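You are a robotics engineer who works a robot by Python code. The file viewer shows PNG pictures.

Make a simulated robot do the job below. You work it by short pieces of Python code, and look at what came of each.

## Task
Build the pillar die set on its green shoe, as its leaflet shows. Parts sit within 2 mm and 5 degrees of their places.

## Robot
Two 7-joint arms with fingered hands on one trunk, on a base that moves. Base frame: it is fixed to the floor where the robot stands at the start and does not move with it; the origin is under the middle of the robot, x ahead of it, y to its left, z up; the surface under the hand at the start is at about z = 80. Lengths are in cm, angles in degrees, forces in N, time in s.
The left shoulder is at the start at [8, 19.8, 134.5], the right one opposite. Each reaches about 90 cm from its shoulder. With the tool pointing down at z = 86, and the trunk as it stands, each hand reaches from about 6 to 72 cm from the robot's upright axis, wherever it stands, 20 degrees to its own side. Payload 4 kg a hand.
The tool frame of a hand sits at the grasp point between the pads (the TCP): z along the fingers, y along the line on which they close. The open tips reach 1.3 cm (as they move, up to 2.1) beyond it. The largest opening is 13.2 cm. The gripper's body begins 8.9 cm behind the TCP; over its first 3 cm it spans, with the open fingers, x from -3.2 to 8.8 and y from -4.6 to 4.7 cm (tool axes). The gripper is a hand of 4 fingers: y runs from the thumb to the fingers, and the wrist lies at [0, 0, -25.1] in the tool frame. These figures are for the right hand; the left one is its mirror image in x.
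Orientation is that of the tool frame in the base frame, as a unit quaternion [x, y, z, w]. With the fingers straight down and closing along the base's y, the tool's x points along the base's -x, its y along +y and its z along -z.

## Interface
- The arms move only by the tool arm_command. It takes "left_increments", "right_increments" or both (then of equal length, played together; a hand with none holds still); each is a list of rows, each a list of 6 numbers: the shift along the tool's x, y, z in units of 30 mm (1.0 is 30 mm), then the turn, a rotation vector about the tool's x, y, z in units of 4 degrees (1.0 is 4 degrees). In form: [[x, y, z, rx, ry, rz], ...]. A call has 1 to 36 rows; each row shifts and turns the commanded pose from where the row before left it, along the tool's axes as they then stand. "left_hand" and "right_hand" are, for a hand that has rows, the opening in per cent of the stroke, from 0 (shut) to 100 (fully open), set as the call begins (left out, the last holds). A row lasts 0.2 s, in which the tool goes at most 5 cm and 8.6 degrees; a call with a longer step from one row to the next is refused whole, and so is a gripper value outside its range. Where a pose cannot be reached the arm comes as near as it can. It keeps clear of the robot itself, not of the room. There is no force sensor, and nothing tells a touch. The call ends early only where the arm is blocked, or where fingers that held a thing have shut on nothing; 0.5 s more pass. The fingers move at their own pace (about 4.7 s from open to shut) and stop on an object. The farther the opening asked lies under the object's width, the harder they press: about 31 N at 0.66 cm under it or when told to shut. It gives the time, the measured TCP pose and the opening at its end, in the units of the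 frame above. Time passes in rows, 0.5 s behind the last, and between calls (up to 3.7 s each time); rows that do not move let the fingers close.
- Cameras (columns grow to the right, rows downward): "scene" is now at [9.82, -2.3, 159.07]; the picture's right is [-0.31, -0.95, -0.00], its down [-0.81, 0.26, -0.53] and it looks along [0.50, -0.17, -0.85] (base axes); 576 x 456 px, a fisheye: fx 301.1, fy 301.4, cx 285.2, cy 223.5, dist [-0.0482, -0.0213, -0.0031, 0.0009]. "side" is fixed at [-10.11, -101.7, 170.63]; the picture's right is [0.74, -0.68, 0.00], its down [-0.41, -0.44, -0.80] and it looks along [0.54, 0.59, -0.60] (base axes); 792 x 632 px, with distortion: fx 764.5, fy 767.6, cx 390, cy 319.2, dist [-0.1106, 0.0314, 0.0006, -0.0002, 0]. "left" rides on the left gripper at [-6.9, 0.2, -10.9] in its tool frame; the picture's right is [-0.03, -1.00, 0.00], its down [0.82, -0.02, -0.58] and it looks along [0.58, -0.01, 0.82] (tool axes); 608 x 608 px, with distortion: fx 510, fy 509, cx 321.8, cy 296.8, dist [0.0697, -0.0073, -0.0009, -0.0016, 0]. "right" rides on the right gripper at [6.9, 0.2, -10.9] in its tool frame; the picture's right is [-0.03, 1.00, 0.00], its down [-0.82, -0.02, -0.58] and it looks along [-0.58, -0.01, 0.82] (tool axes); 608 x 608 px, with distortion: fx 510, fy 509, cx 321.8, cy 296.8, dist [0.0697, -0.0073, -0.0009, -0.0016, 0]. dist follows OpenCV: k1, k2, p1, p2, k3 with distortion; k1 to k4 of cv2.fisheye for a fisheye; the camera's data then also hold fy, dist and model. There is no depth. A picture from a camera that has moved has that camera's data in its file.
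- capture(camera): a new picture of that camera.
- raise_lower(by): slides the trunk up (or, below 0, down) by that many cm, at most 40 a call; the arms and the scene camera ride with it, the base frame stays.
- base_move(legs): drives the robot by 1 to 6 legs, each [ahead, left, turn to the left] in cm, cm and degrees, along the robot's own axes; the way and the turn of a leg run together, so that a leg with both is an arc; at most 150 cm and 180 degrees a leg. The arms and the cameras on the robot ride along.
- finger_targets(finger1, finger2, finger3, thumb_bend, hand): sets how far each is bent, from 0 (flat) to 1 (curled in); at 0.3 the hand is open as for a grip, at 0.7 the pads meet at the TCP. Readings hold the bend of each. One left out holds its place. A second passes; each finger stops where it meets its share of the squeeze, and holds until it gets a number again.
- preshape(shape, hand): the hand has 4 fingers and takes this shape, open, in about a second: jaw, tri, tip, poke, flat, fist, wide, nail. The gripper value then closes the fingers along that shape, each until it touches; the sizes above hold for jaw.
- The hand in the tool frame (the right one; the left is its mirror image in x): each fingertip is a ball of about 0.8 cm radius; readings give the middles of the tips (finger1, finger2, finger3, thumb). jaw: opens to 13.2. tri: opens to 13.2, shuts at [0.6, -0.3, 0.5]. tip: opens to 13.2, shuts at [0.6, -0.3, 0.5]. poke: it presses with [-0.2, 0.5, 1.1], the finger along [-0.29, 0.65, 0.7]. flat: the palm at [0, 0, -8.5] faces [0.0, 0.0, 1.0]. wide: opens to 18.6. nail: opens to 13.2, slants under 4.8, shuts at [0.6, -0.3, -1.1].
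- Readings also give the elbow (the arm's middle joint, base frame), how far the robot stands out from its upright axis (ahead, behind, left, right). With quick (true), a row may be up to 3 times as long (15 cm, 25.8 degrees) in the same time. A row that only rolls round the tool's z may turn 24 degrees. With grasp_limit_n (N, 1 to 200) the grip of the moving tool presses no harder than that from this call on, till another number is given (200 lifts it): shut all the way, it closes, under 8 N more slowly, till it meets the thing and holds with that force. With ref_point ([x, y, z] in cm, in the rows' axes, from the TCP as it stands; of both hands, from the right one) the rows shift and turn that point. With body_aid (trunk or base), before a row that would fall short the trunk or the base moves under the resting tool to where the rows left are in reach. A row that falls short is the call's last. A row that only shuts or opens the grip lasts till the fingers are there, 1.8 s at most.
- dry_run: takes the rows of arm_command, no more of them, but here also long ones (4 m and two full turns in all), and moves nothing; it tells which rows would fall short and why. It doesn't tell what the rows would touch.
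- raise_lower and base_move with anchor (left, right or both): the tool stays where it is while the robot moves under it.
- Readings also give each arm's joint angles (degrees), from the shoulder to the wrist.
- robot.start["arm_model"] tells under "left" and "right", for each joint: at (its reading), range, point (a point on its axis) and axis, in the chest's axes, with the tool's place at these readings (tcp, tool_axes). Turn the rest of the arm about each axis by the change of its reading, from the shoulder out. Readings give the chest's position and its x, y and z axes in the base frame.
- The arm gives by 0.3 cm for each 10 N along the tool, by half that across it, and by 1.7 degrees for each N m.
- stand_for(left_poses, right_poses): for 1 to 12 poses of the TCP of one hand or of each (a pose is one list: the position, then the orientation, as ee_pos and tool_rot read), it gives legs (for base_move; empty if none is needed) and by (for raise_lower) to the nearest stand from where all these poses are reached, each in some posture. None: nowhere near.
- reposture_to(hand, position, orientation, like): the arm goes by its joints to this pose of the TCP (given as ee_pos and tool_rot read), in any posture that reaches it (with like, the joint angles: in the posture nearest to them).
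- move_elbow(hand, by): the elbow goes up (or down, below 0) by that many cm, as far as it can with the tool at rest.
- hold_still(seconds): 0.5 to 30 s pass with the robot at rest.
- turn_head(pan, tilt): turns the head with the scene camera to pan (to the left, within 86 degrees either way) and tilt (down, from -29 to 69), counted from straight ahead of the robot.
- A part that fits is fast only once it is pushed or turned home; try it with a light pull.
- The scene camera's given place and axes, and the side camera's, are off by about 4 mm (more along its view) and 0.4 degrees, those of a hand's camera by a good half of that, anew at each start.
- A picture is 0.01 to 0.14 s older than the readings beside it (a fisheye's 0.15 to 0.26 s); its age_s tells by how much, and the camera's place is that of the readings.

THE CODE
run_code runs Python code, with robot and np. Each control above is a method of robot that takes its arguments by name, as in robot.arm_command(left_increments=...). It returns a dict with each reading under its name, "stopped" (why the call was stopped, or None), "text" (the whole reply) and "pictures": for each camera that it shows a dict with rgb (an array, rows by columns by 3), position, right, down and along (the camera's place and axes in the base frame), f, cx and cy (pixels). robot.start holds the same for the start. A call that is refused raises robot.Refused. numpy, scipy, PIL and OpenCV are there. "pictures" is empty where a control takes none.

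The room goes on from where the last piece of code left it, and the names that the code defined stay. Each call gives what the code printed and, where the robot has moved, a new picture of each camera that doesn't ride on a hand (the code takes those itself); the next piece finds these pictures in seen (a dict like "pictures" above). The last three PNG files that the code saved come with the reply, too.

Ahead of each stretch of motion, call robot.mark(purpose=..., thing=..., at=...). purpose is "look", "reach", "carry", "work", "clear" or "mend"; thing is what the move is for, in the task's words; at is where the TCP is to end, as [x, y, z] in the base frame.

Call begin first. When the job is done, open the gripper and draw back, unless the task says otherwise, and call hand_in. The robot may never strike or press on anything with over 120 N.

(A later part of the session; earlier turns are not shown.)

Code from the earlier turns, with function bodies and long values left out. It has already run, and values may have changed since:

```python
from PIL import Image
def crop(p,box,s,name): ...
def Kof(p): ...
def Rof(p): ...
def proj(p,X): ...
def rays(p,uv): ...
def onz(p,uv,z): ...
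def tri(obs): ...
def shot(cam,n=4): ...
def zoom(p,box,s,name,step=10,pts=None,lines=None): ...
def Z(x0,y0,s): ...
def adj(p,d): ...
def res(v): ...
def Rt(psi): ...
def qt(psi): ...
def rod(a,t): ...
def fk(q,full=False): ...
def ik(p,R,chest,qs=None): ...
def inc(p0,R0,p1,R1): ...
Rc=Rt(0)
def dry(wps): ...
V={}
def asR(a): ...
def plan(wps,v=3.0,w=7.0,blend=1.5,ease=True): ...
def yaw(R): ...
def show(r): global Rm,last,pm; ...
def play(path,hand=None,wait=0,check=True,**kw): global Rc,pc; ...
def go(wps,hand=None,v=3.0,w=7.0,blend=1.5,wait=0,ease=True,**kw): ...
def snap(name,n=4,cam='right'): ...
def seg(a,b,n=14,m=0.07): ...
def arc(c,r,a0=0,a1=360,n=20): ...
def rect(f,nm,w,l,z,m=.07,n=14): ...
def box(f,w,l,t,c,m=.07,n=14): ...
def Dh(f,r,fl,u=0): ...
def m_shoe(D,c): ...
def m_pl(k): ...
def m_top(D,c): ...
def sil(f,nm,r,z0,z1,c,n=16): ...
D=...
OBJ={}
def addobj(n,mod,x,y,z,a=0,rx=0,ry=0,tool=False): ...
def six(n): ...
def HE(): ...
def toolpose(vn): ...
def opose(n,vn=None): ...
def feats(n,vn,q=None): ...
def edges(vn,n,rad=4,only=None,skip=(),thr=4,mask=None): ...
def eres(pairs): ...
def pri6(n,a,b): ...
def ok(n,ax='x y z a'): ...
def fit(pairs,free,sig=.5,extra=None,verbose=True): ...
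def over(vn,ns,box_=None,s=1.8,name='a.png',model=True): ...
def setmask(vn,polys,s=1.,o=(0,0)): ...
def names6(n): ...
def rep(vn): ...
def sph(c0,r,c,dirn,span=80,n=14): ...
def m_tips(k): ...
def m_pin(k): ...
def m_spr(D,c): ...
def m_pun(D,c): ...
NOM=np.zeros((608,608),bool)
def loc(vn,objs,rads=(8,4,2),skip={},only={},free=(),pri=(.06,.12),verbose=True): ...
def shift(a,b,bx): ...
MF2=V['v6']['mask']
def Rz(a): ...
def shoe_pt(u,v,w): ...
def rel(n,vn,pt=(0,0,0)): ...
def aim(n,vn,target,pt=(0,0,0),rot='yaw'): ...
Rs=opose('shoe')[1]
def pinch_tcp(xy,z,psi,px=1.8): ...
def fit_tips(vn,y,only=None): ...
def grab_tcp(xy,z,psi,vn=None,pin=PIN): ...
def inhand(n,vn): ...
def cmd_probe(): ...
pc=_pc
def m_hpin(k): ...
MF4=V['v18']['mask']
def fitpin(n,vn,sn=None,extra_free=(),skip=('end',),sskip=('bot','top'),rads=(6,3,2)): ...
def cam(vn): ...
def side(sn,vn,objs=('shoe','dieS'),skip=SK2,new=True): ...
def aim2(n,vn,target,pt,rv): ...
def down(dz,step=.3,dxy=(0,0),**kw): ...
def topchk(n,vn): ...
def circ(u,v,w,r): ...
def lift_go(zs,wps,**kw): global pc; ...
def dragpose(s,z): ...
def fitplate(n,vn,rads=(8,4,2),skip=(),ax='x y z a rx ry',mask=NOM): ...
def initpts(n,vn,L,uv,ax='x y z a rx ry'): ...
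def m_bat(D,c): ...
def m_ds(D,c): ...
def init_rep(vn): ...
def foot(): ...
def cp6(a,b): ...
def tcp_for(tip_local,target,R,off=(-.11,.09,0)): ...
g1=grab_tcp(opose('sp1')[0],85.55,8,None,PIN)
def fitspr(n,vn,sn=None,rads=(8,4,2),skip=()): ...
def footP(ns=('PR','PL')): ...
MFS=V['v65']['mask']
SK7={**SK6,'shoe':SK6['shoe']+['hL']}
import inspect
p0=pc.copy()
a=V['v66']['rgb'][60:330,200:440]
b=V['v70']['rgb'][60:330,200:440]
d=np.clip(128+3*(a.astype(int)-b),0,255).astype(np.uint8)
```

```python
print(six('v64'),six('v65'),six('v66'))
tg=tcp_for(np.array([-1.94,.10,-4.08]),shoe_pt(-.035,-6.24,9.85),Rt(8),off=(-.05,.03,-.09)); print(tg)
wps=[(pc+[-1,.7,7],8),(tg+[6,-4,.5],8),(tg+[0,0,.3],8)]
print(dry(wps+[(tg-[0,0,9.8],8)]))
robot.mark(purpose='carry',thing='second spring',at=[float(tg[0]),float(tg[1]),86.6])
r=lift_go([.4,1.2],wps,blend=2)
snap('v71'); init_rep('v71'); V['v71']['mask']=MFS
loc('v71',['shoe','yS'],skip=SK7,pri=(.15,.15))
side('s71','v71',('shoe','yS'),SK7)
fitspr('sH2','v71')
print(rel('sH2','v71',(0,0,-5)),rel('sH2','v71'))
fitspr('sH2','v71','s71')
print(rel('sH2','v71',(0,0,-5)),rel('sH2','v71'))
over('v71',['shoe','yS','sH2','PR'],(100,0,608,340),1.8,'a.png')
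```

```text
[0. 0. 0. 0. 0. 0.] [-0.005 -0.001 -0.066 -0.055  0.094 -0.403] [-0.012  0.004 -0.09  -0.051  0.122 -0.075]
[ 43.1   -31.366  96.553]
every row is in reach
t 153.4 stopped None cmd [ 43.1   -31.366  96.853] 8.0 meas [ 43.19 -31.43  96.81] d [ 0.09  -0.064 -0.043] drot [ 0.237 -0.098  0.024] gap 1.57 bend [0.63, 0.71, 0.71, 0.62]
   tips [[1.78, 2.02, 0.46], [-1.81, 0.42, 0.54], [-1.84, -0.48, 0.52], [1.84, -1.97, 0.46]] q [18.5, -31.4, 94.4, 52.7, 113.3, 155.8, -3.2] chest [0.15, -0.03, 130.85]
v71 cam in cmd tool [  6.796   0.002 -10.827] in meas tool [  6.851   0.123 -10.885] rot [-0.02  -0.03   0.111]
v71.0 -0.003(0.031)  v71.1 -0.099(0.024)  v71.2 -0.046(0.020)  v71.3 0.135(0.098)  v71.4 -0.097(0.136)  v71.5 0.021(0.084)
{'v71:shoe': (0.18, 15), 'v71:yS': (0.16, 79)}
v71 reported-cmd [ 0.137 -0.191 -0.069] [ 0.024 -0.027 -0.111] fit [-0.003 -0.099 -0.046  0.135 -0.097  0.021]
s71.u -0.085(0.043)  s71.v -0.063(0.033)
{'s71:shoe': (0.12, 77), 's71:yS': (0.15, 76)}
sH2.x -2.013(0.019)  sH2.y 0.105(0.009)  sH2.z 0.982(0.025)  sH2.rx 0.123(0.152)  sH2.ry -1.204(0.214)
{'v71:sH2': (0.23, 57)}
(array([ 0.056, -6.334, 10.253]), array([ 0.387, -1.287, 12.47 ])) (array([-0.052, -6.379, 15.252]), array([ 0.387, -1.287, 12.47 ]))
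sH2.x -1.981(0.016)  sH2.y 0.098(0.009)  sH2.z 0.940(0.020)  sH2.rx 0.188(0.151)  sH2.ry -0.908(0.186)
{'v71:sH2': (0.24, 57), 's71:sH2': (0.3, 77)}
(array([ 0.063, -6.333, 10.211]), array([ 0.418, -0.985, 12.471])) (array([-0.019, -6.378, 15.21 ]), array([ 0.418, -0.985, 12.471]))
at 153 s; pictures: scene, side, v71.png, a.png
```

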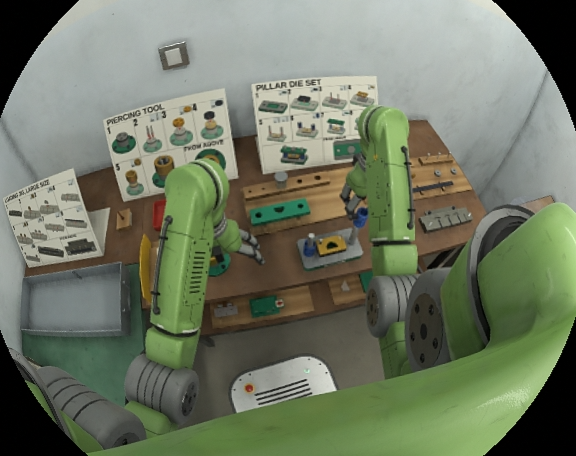

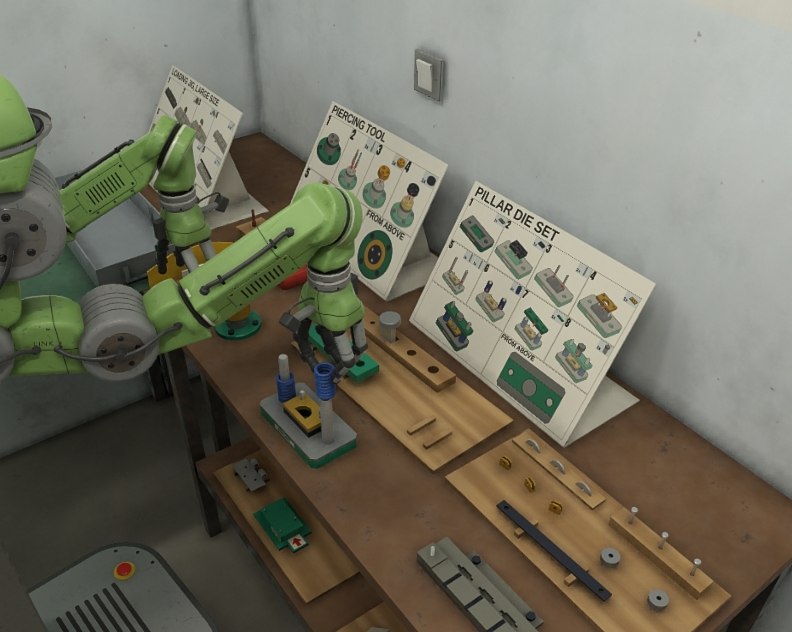

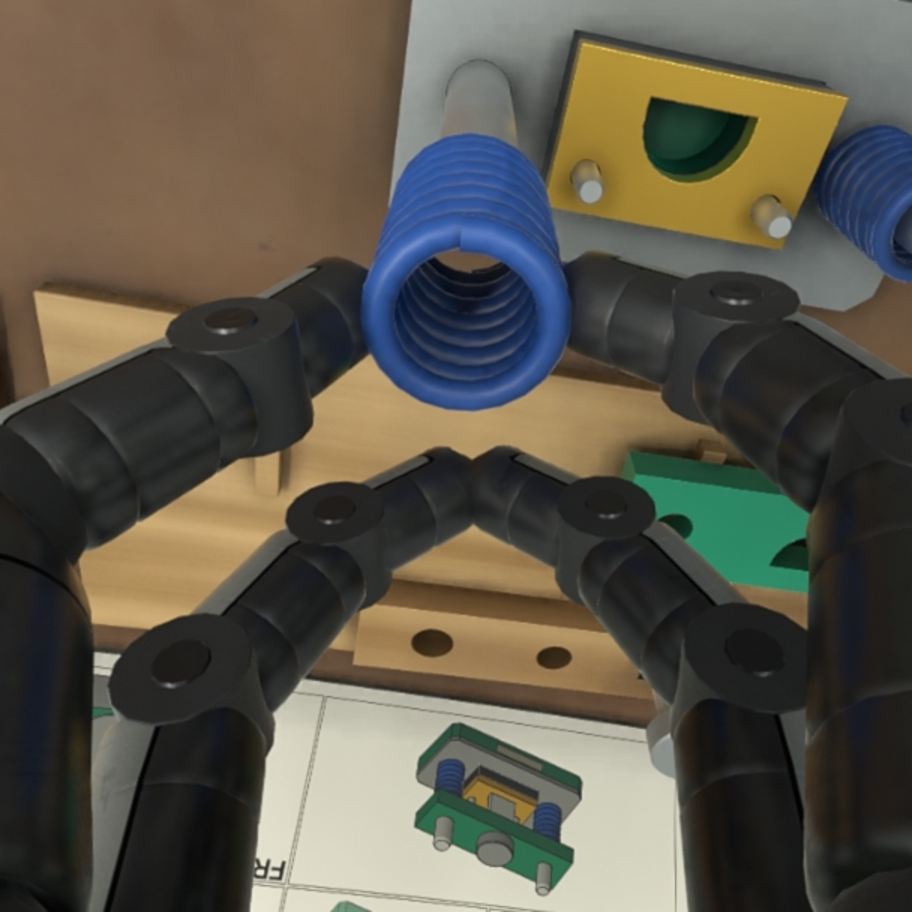

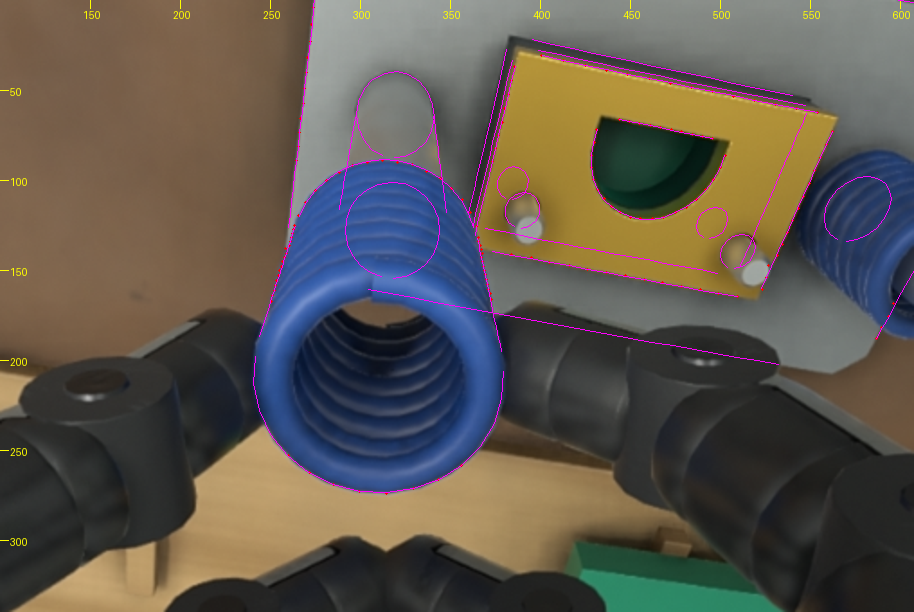

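```python
p1,R1=aim2('sH2','v71',(-.02,-6.255,9.6),(0,0,-5),(-.25,.45,0)); print(p1-pc)
r=play([(p1+[0,0,.25],R1),(p1,R1),(p1-[0,0,.2],R1)])
snap('v72'); init_rep('v72'); V['v72']['mask']=MFS
loc('v72',['shoe','yS'],skip=SK7,pri=(.15,.15))
side('s72','v72',('shoe','yS'),SK7)
fitspr('sH2','v72','s72')
print(rel('sH2','v72',(0,0,-5)),rel('sH2','v72'))
over('v72',['sH2','PR'],(200,20,430,290),3,'a.png')
over('s72',['sH2','PR'],(295,355,355,450),9,'b.png')
```

```text
[-0.044  0.102 -0.627]
t 154.4 stopped None cmd [ 43.056 -31.264  96.026] 8.0 meas [ 43.12 -31.35  96.03] d [ 0.064 -0.086  0.004] drot [0.202 0.236 0.023] gap 1.57 bend [0.63, 0.71, 0.71, 0.62]
   tips [[1.78, 2.02, 0.46], [-1.81, 0.42, 0.54], [-1.84, -0.48, 0.52], [1.84, -1.97, 0.46]] q [18.0, -31.1, 92.8, 53.3, 113.5, 155.1, -2.3] chest [0.1, -0.01, 130.84]
v72 cam in cmd tool [  6.991   0.131 -10.916] in meas tool [  7.082   0.272 -10.886] rot [-0.034  0.179  0.061]
v72.0 -0.125(0.027)  v72.1 -0.044(0.021)  v72.2 -0.036(0.018)  v72.3 0.070(0.091)  v72.4 0.023(0.127)  v72.5 0.081(0.075)
{'v72:shoe': (0.11, 20), 'v72:yS': (0.15, 76)}
v72 reported-cmd [-0.115 -0.087 -0.004] [ 0.009  0.182 -0.062] fit [-0.125 -0.044 -0.036  0.07   0.023  0.081]
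s72.u -0.073(0.044)  s72.v -0.064(0.034)
{'s72:shoe': (0.1, 76), 's72:yS': (0.17, 77)}
sH2.x -1.967(0.016)  sH2.y 0.095(0.009)  sH2.z 0.923(0.021)  sH2.rx 0.265(0.157)  sH2.ry -0.828(0.192)
{'v72:sH2': (0.23, 57), 's72:sH2': (0.37, 74)}
(array([-0.149, -6.212,  9.397]), array([ 0.188, -0.316, 12.532])) (array([-0.174, -6.231, 14.396]), array([ 0.188, -0.316, 12.532]))
at 154 s; pictures: scene, side, v72.png, a.png, b.png
```

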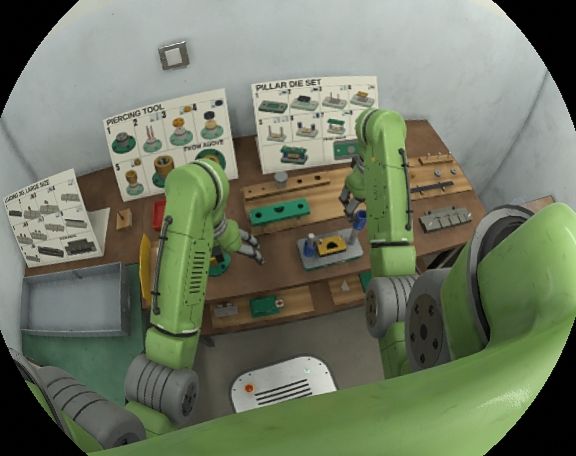

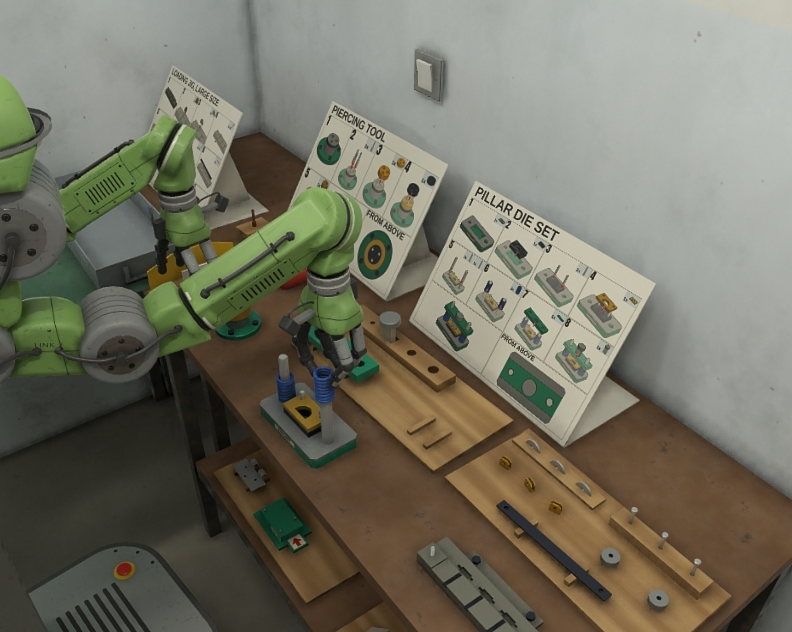

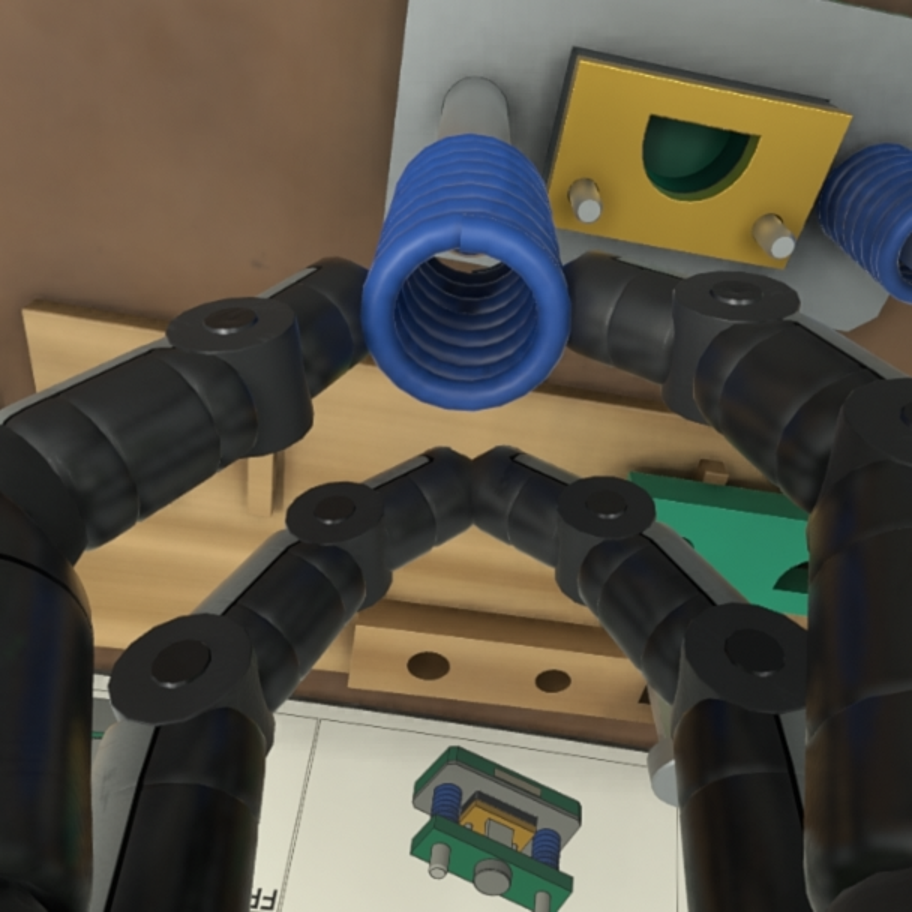

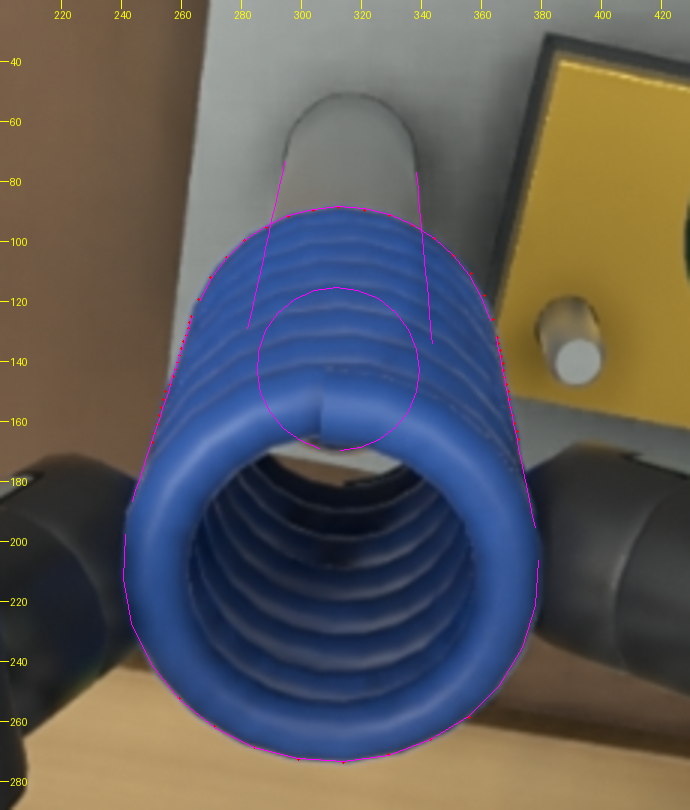

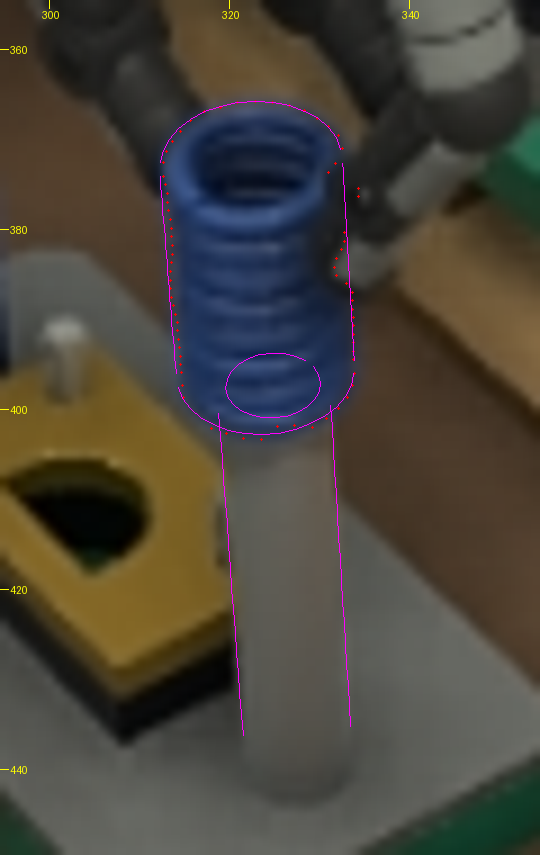

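```python
r=down(1.6,.3,dxy=(.05,-.01))
snap('v73'); init_rep('v73'); V['v73']['mask']=MFS
loc('v73',['shoe','yS'],skip=SK7,pri=(.15,.15))
print(rel('sH2','v73',(0,0,-5)),rel('sH2','v73'))
def cmpv(a,b,box=(200,60,440,330),s=2,name='a.png'):
    x0,y0,x1,y1=box; a=V[a]['rgb'][y0:y1,x0:x1]; b=V[b]['rgb'][y0:y1,x0:x1]
    d=np.clip(128+3*(a.astype(int)-b),0,255).astype(np.uint8); im=np.hstack([a,b,d])
    Image.fromarray(im).resize((int(im.shape[1]*s),int(im.shape[0]*s)),Image.BICUBIC).save(name)
cmpv('v72','v73')
```

```text
t 155.9 stopped None cmd [ 43.105 -31.278  94.426] 8.0 meas [ 43.09 -31.35  94.34] d [-0.015 -0.072 -0.086] drot [0.202 0.236 0.023] gap 1.57 bend [0.63, 0.71, 0.71, 0.62]
   tips [[1.78, 2.02, 0.46], [-1.81, 0.42, 0.54], [-1.84, -0.48, 0.52], [1.84, -1.97, 0.46]] q [18.1, -30.2, 88.2, 56.0, 115.6, 152.6, -0.3] chest [0.13, -0.02, 130.84]
v73 cam in cmd tool [  6.919  -0.007 -10.887] in meas tool [  6.934   0.11  -10.948] rot [-0.181  0.128  0.073]
v73.0 -0.144(0.026)  v73.1 -0.076(0.022)  v73.2 -0.094(0.017)  v73.3 0.074(0.106)  v73.4 0.067(0.140)  v73.5 0.068(0.084)
{'v73:shoe': (0.13, 16), 'v73:yS': (0.18, 65)}
v73 reported-cmd [-0.018 -0.186 -0.029] [ 0.16   0.152 -0.075] fit [-0.144 -0.076 -0.094  0.074  0.067  0.068]
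(array([-0.118, -6.255,  7.74 ]), array([ 0.194, -0.273, 12.519])) (array([-0.139, -6.275, 12.74 ]), array([ 0.194, -0.273, 12.519]))
at 156 s; pictures: scene, side, v73.png, a.png
```

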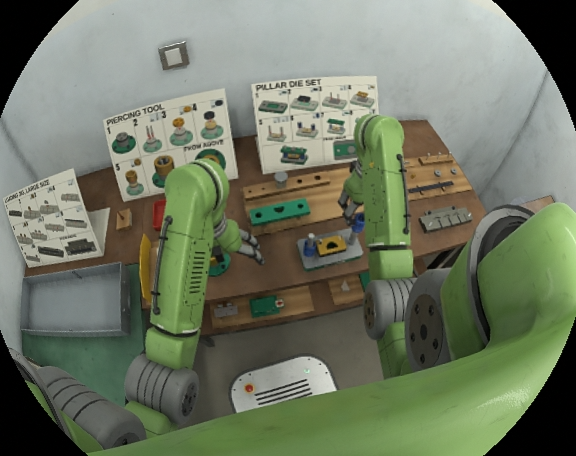

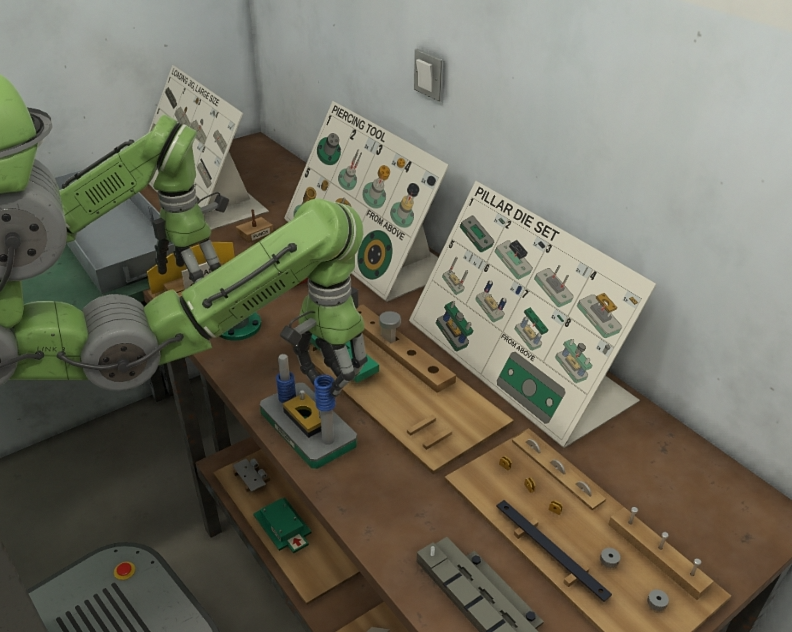

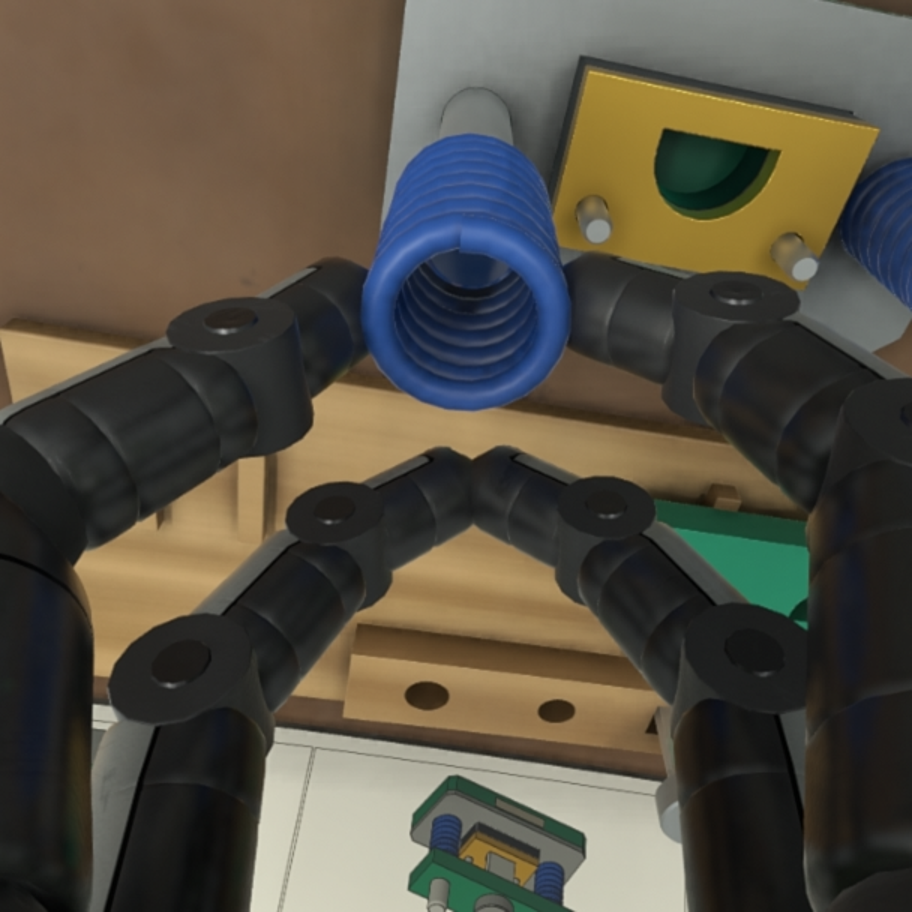

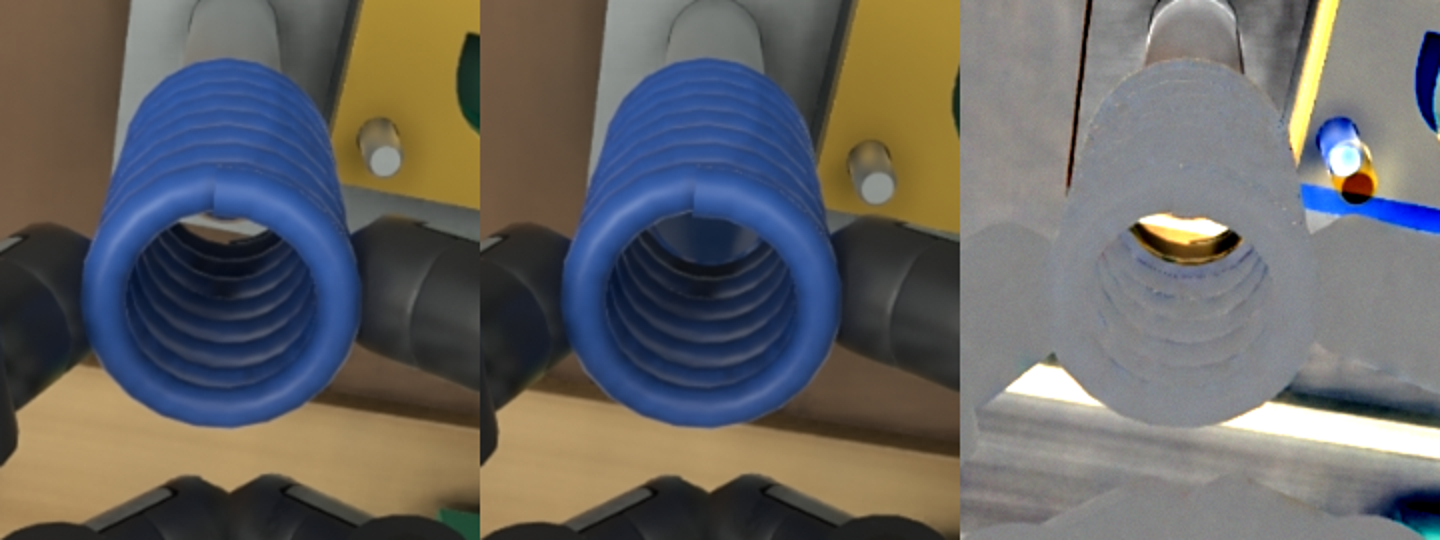

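```python
p0=pc.copy(); dd=Rs@[.09,.035,0]
r=play([(p0+dd*min(1,z/4)+[0,0,-z],Rc) for z in (.4,1.1,1.9,2.8,3.7,4.6,5.5,6.3,6.9,7.35,7.6,7.72)])
snap('v74'); init_rep('v74'); V['v74']['mask']=MFS
loc('v74',['shoe','yS'],skip=SK7,pri=(.15,.15))
print(rel('sH2','v74',(0,0,-5)),rel('sH2','v74'))
cmpv('v73','v74')
```

```text
t 159.2 stopped None cmd [ 43.197 -31.25   86.706] 8.0 meas [ 43.28 -31.43  86.63] d [ 0.083 -0.18  -0.076] drot [-0.003 -0.124 -0.204] gap 1.58 bend [0.63, 0.71, 0.71, 0.62]
   tips [[1.78, 2.02, 0.46], [-1.81, 0.42, 0.54], [-1.84, -0.48, 0.52], [1.84, -1.97, 0.46]] q [18.0, -26.2, 70.4, 62.9, 127.8, 137.1, 12.1] chest [0.09, 0.03, 130.9]
v74 cam in cmd tool [  6.892   0.132 -10.957] in meas tool [  6.927   0.294 -11.048] rot [ 0.068 -0.075  0.128]
v74.0 -0.044(0.011)  v74.1 -0.134(0.009)  v74.2 -0.103(0.013)  v74.3 0.095(0.104)  v74.4 0.028(0.141)  v74.5 -0.071(0.094)
{'v74:shoe': (0.14, 14), 'v74:yS': (0.31, 30)}
v74 reported-cmd [ 0.035 -0.092  0.067] [-0.058 -0.084 -0.127] fit [-0.044 -0.134 -0.103  0.095  0.028 -0.071]
(array([ 0.078, -6.264,  0.01 ]), array([ 0.213, -0.313, 12.38 ])) (array([ 0.053, -6.285,  5.01 ]), array([ 0.213, -0.313, 12.38 ]))
at 159 s; pictures: scene, side, v74.png, a.png
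```

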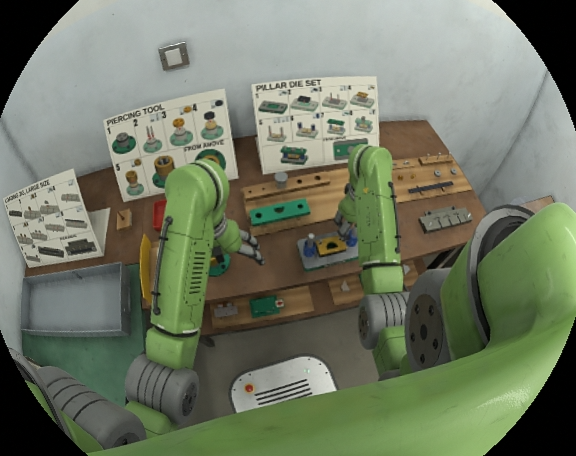

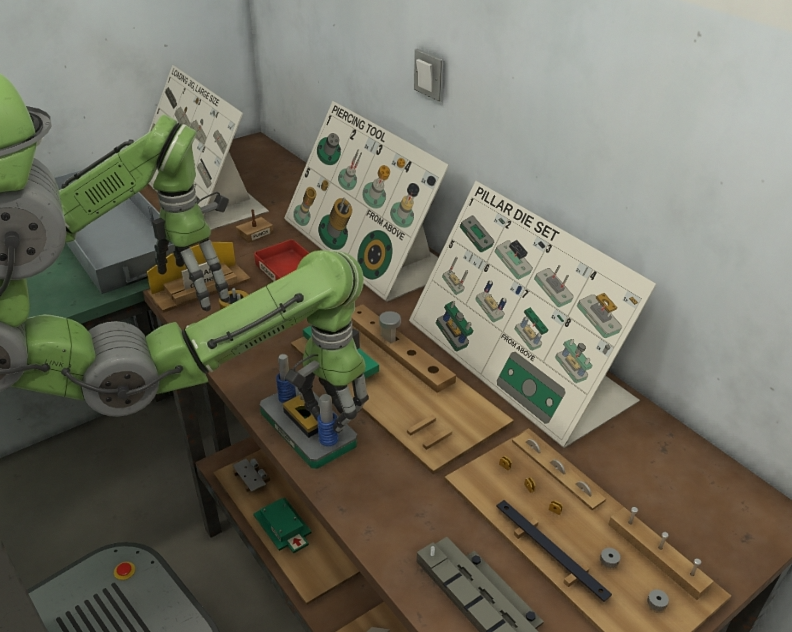

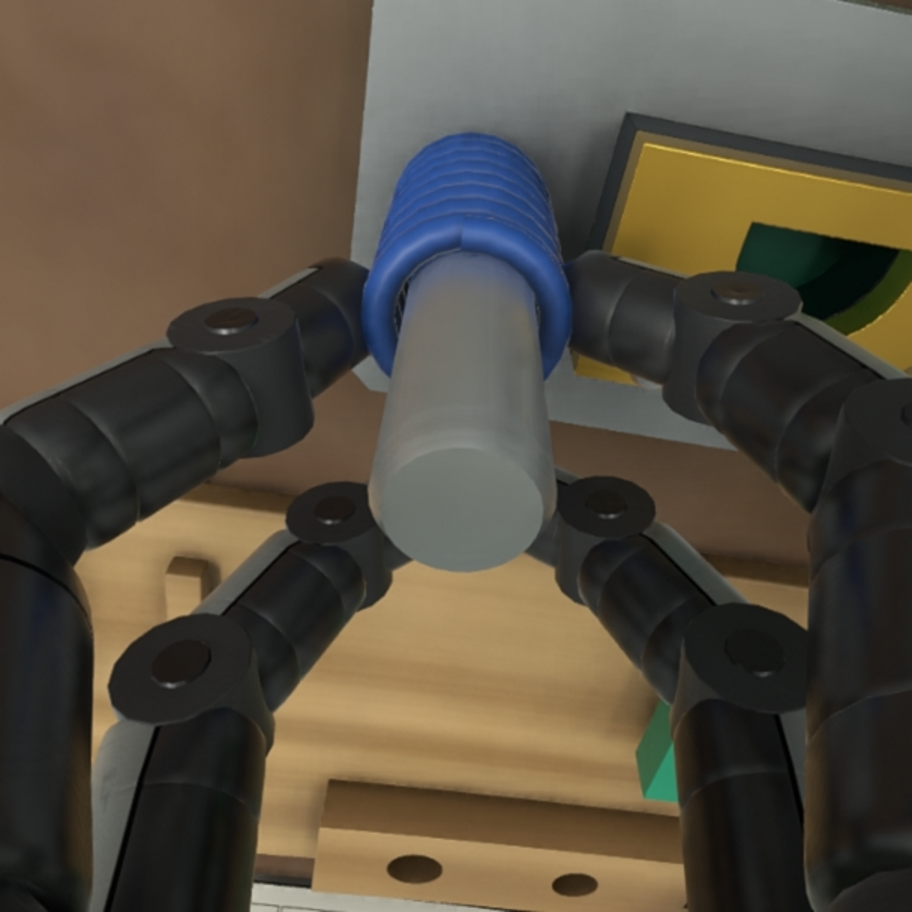

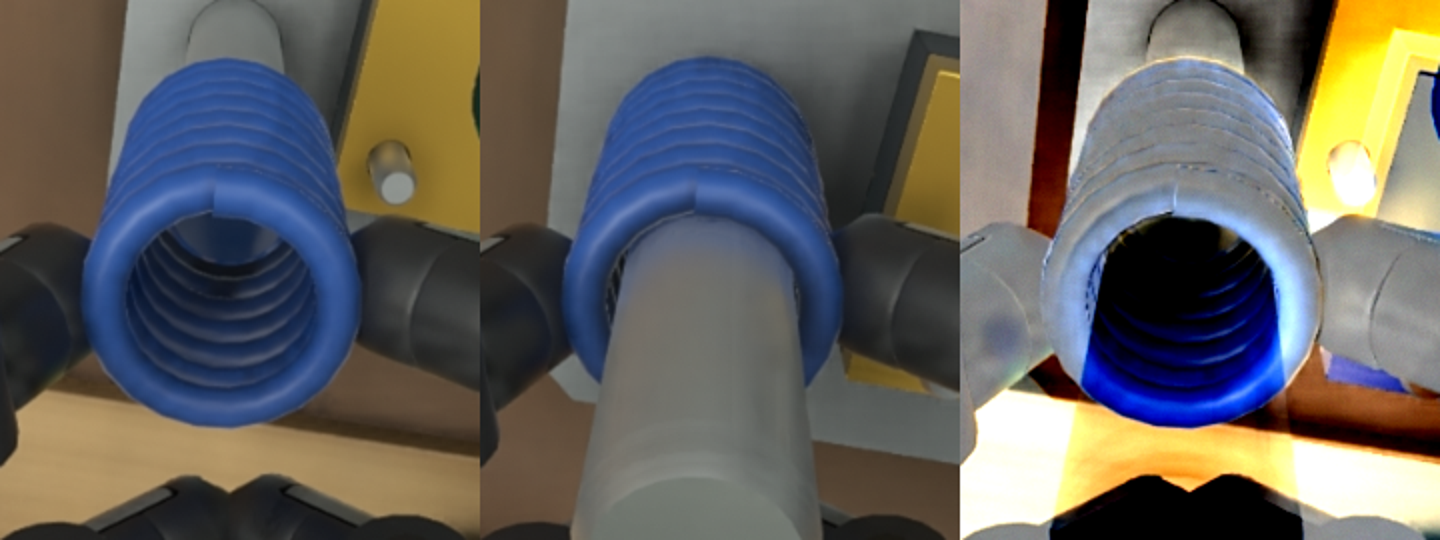

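```python
robot.mark(purpose='clear',thing='second spring',at=[float(pc[0]),float(pc[1]),94.5])
r=play([],hand=33,wait=1)
snap('v75'); cp6('v74','v75')
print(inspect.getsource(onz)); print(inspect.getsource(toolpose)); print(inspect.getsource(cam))
def onplane_held(vn,uv,x):
    q=cam(vn); tt,RR=toolpose(vn); RR=RR@Rt(0).T
    P=onz(q,uv,80.); o=RR.T@(q['position']-tt); d=RR.T@(P-q['position']); return o+d*(x-o[0])/d[0]
for vn,uv,x in [('v69',(167,323),-2.85),('v69',(802,293),-2.85),('v69',(194,523),.75),('v69',(754,510),.75),('v70',(335,508),.75),('v70',(606,505),.75),('v70',(180,660),.75),('v70',(753,652),.75),('v70',(925,412),-2.85),('v70',(738,293),-2.85)]:
    print(vn,uv,onplane_held(vn,np.array(uv)/1.5,x))
```

```text
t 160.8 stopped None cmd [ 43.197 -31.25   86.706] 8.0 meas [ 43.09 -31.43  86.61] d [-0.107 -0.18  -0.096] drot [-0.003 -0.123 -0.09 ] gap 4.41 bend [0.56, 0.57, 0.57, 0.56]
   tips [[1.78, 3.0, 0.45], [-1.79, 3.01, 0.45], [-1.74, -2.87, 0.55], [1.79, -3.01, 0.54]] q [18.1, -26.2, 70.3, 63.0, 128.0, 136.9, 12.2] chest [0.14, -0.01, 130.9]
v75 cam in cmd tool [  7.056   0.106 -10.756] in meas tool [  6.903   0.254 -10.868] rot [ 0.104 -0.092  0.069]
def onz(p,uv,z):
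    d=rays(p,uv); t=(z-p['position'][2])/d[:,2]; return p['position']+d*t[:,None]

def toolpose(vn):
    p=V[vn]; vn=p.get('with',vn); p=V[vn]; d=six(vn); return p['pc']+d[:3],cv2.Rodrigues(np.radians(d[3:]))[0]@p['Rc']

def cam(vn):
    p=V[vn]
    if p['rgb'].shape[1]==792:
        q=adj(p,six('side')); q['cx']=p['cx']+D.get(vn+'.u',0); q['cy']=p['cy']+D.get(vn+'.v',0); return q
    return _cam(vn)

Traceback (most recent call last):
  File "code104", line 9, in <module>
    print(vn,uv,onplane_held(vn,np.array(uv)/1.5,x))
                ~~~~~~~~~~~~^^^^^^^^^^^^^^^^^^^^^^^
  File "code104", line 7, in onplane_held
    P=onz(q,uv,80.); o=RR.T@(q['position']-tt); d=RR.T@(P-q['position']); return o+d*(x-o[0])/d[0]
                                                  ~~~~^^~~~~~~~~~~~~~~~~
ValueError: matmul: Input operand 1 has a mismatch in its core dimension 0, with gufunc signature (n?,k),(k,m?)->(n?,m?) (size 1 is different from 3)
at 161 s; pictures: scene, side, v75.png
```

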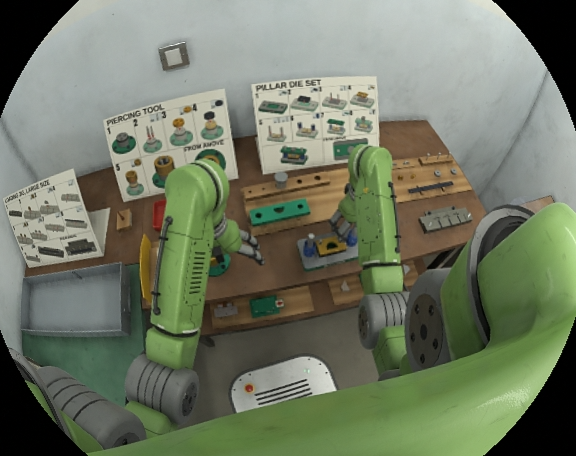

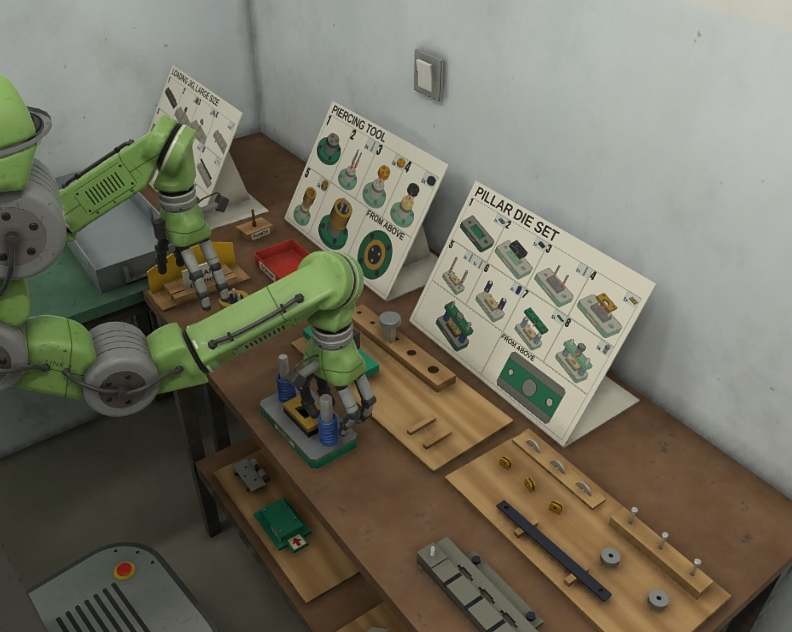

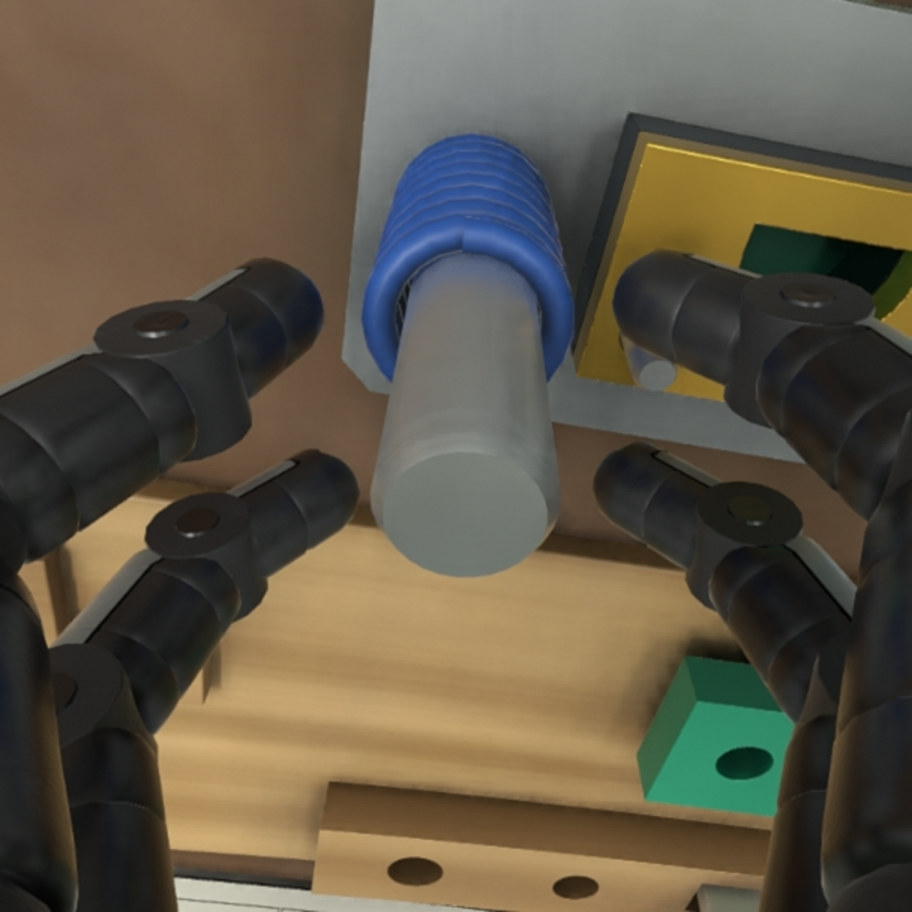

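```python
def onplane_held(vn,uv,x):
    q=cam(vn); tt,RR=toolpose(vn); RR=RR@Rt(0).T
    P=onz(q,uv,80.)[0]; o=RR.T@(q['position']-tt); d=RR.T@(P-q['position']); return o+d*(x-o[0])/d[0]
for vn,uv,x in [('v69',(167,323),-2.85),('v69',(802,293),-2.85),('v69',(194,523),.75),('v69',(754,510),.75),('v75',(58,690),.75),('v70',(335,508),.75),('v70',(606,505),.75),('v70',(180,660),.75),('v70',(753,652),.75),('v70',(925,412),-2.85),('v70',(738,293),-2.85)]:
    print(vn,uv,onplane_held(vn,np.array(uv)/1.5,x))
tt,RT=opose('top2'); print(tt,D['top2.a'])
for vn,uv in [('v68',(565,600)),('v73',(722,498)),('v66',(548,442))]:
    P=onz(cam(vn),np.array(uv)/1.5,82.35)[0]; print('batten',P,RT.T@(P-tt))
print({k:round(v,3) for k,v in D.items() if k.startswith('top') or k.startswith('pun') or k.startswith('T.')})
print([k for k in D if not k[0] in 'vs' or not k[1].isdigit()])
for a,b in ((86.3,-94.45),(-93.7,85.55)):
    g=tt-Rz(a)@[1.0,0,0]; g[2]=83.3; t=shoe_pt(0,0,0)-Rz(b)@[1.0,0,0]; t[2]=93.6
    print(a,b,dry([(np.r_[pc[:2],94.5],8),(np.r_[g[:2],90],a),(g,a),(np.r_[g[:2],94],a),((g+t)/2+[0,0,6],(a+b)/2),(t,b),(t-[0,0,5],b)]))
print([j['range'] for j in robot.start['arm_model']['right']['joints']] if 'joints' in robot.start['arm_model']['right'] else robot.start['arm_model']['right'])
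```

```text
v69 (167, 323) [-2.85  -3.373  2.481]
v69 (802, 293) [-2.85   4.284  2.03 ]
v69 (194, 523) [ 0.75  -4.094  1.952]
v69 (754, 510) [0.75  4.402 1.891]
v75 (58, 690) [ 0.75  -4.755  4.918]
v70 (335, 508) [ 0.75  -2.01   1.668]
v70 (606, 505) [0.75  2.197 1.717]
v70 (180, 660) [ 0.75  -3.461  4.532]
v70 (753, 652) [0.75  3.617 4.56 ]
v70 (925, 412) [-2.85   4.511  4.716]
v70 (738, 293) [-2.85   3.531  1.972]
[ 56.703 -15.575  83.921] 176.28545430598354
batten [ 53.104 -20.279  82.35 ] [ 3.286  4.927 -1.571]
batten [ 53.379 -20.674  82.35 ] [ 2.987  5.303 -1.571]
batten [ 53.292 -20.285  82.35 ] [ 3.099  4.92  -1.571]
{'top.x': np.float64(56.809), 'top.y': np.float64(-15.44), 'top.z': np.float64(83.921), 'top.a': np.float64(176.322), 'top.rx': 0.0, 'top.ry': 0.0, 'pun.x': np.float64(65.964), 'pun.y': np.float64(-18.995), 'pun.z': np.float64(87.667), 'pun.a': 0.0, 'pun.rx': 0.0, 'pun.ry': 0.0, 'top2.x': np.float64(56.703), 'top2.y': np.float64(-15.575), 'top2.z': 83.921, 'top2.a': np.float64(176.285), 'top2.rx': 0.0, 'top2.ry': 0.0}
['sW', 'sL', 'sT', 'pw', 'pl', 'pd', 'hs', 'rR', 'rL', 'du', 'dv', 'rds', 'dw', 'dl', 'dt', 'drd', 'dDr', 'dDf', 'yw', 'yl', 'yt', 'yrd', 'yDr', 'yDf', 'Du', 'tw', 'tl', 'tt', 'trR', 'trL', 'tDr', 'tDf', 'shoe.x', 'shoe.y', 'shoe.z', 'shoe.a', 'shoe.rx', 'shoe.ry', 'die.x', 'die.y', 'die.z', 'die.a', 'die.rx', 'die.ry', 'yel.x', 'yel.y', 'yel.z', 'yel.a', 'yel.rx', 'yel.ry', 'top.x', 'top.y', 'top.z', 'top.a', 'top.rx', 'top.ry', 'he.0', 'he.1', 'he.2', 'he.3', 'he.4', 'he.5', 'side.0', 'side.1', 'side.2', 'side.3', 'side.4', 'side.5', 'c0.0', 'c0.1', 'c0.2', 'c0.3', 'c0.4', 'c0.5', 'fAy', 'fAz', 'ftr', 'tipsA.x', 'tipsA.y', 'tipsA.z', 'tipsA.a', 'tipsA.rx', 'tipsA.ry', 'pbr', 'pbrt', 'pbc', 'pbv', 'psr', 'psrt', 'psc', 'psv', 'dowr',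 'dowrt', 'dowc', 'dowv', 'spr', 'sprt', 'sph', 'pur', 'put', 'pb.x', 'pb.y', 'pb.z', 'pb.a', 'pb.rx', 'pb.ry', 'ps.x', 'ps.y', 'ps.z', 'ps.a', 'ps.rx', 'ps.ry', 'd2.x', 'd2.y', 'd2.z', 'd2.a', 'd2.rx', 'd2.ry', 'd1.x', 'd1.y', 'd1.z', 'd1.a', 'd1.rx', 'd1.ry', 'sp1.x', 'sp1.y', 'sp1.z', 'sp1.a', 'sp1.rx', 'sp1.ry', 'sp2.x', 'sp2.y', 'sp2.z', 'sp2.a', 'sp2.rx', 'sp2.ry', 'pun.x', 'pun.y', 'pun.z', 'pun.a', 'pun.rx', 'pun.ry', 'dieH.x', 'dieH.y', 'dieH.z', 'dieH.a', 'dieH.rx', 'dieH.ry', 'dieS.x', 'dieS.y', 'dieS.z', 'dieS.a', 'dieS.rx', 'dieS.ry', 'dowL', 'dowg', 'dH.x', 'dH.y', 'dH.z', 'dH.a', 'dH.rx', 'dH.ry', 'dsr', 'dsrt', 'dsc', 'dsv', 'dR.x', 'dR.y', 'dR.z', 'dR.a', 'dR.rx', 'dR.ry', 'dL.x', 'dL.y', 'dL.z', 'dL.a', 'dL.rx', 'dL.ry', 'yel2.x', 'yel2.y', 'yel2.z', 'yel2.a', 'yel2.rx', 'yel2.ry', 'yH.x', 'yH.y', 'yH.z', 'yH.a', 'yH.rx', 'yH.ry', 'bl', 'bw', 'bt', 'bat1.x', 'bat1.y', 'bat1.z', 'bat1.a', 'bat1.rx', 'bat1.ry', 'bat2.x', 'bat2.y', 'bat2.z', 'bat2.a', 'bat2.rx', 'bat2.ry', 'top2.x', 'top2.y', 'top2.z', 'top2.a', 'top2.rx', 'top2.ry', 'yS.x', 'yS.y', 'yS.z', 'yS.a', 'yS.rx', 'yS.ry', 'pbL', 'pbg', 'psL', 'psg', 'pH.x', 'pH.y', 'pH.z', 'pH.a', 'pH.rx', 'pH.ry', 'sH.x', 'sH.y', 'sH.z', 'sH.a', 'sH.rx', 'sH.ry', 'PL.x', 'PL.y', 'PL.z', 'PL.a', 'PL.rx', 'PL.ry', 'PR.x', 'PR.y', 'PR.z', 'PR.a', 'PR.rx', 'PR.ry', 'sL.x', 'sL.y', 'sL.z', 'sL.a', 'sL.rx', 'sL.ry', 'sH2.x', 'sH2.y', 'sH2.z', 'sH2.a', 'sH2.rx', 'sH2.ry']
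86.3 -94.45 every row is in reach
-93.7 85.55 every row is in reach
{'at': [34.09, -34.62, 92.28, 60.44, 105.85, 163.87, -18.24], 'range': [[-107.0, 107.0], [-66.0, 124.0], [-26.0, 95.0], [2.0, 147.0], [-164.0, 164.0], [-164.0, 164.0], [-172.0, 172.0]], 'point': [[7.81, -19.65, 10.04], [7.83, -19.65, 0.04], [-0.06, -14.32, -13.8], [13.3, -23.35, -19.71], [21.84, -29.13, -18.28], [36.98, -39.38, -8.48], [37.0, -39.39, -15.48]], 'axis': [[0.0013, -0.0007, -1.0], [-0.5604, -0.8282, -0.0001], [-0.5604, -0.8282, -0.0001], [-0.5604, -0.8282, -0.0001], [0.73, -0.494, 0.4723], [0.8235, -0.2716, -0.498], [0.0023, -0.0008, -1.0]], 'slides': [False, False, False, False, False, False, False], 'tcp': [37.04, -39.4, -33.61], 'tool_axes': [[-1.0, 0.0002, -0.0023], [0.0002, 1.0, -0.0008], [0.0023, -0.0008, -1.0]]}
at 161 s; pictures: scene, side
```

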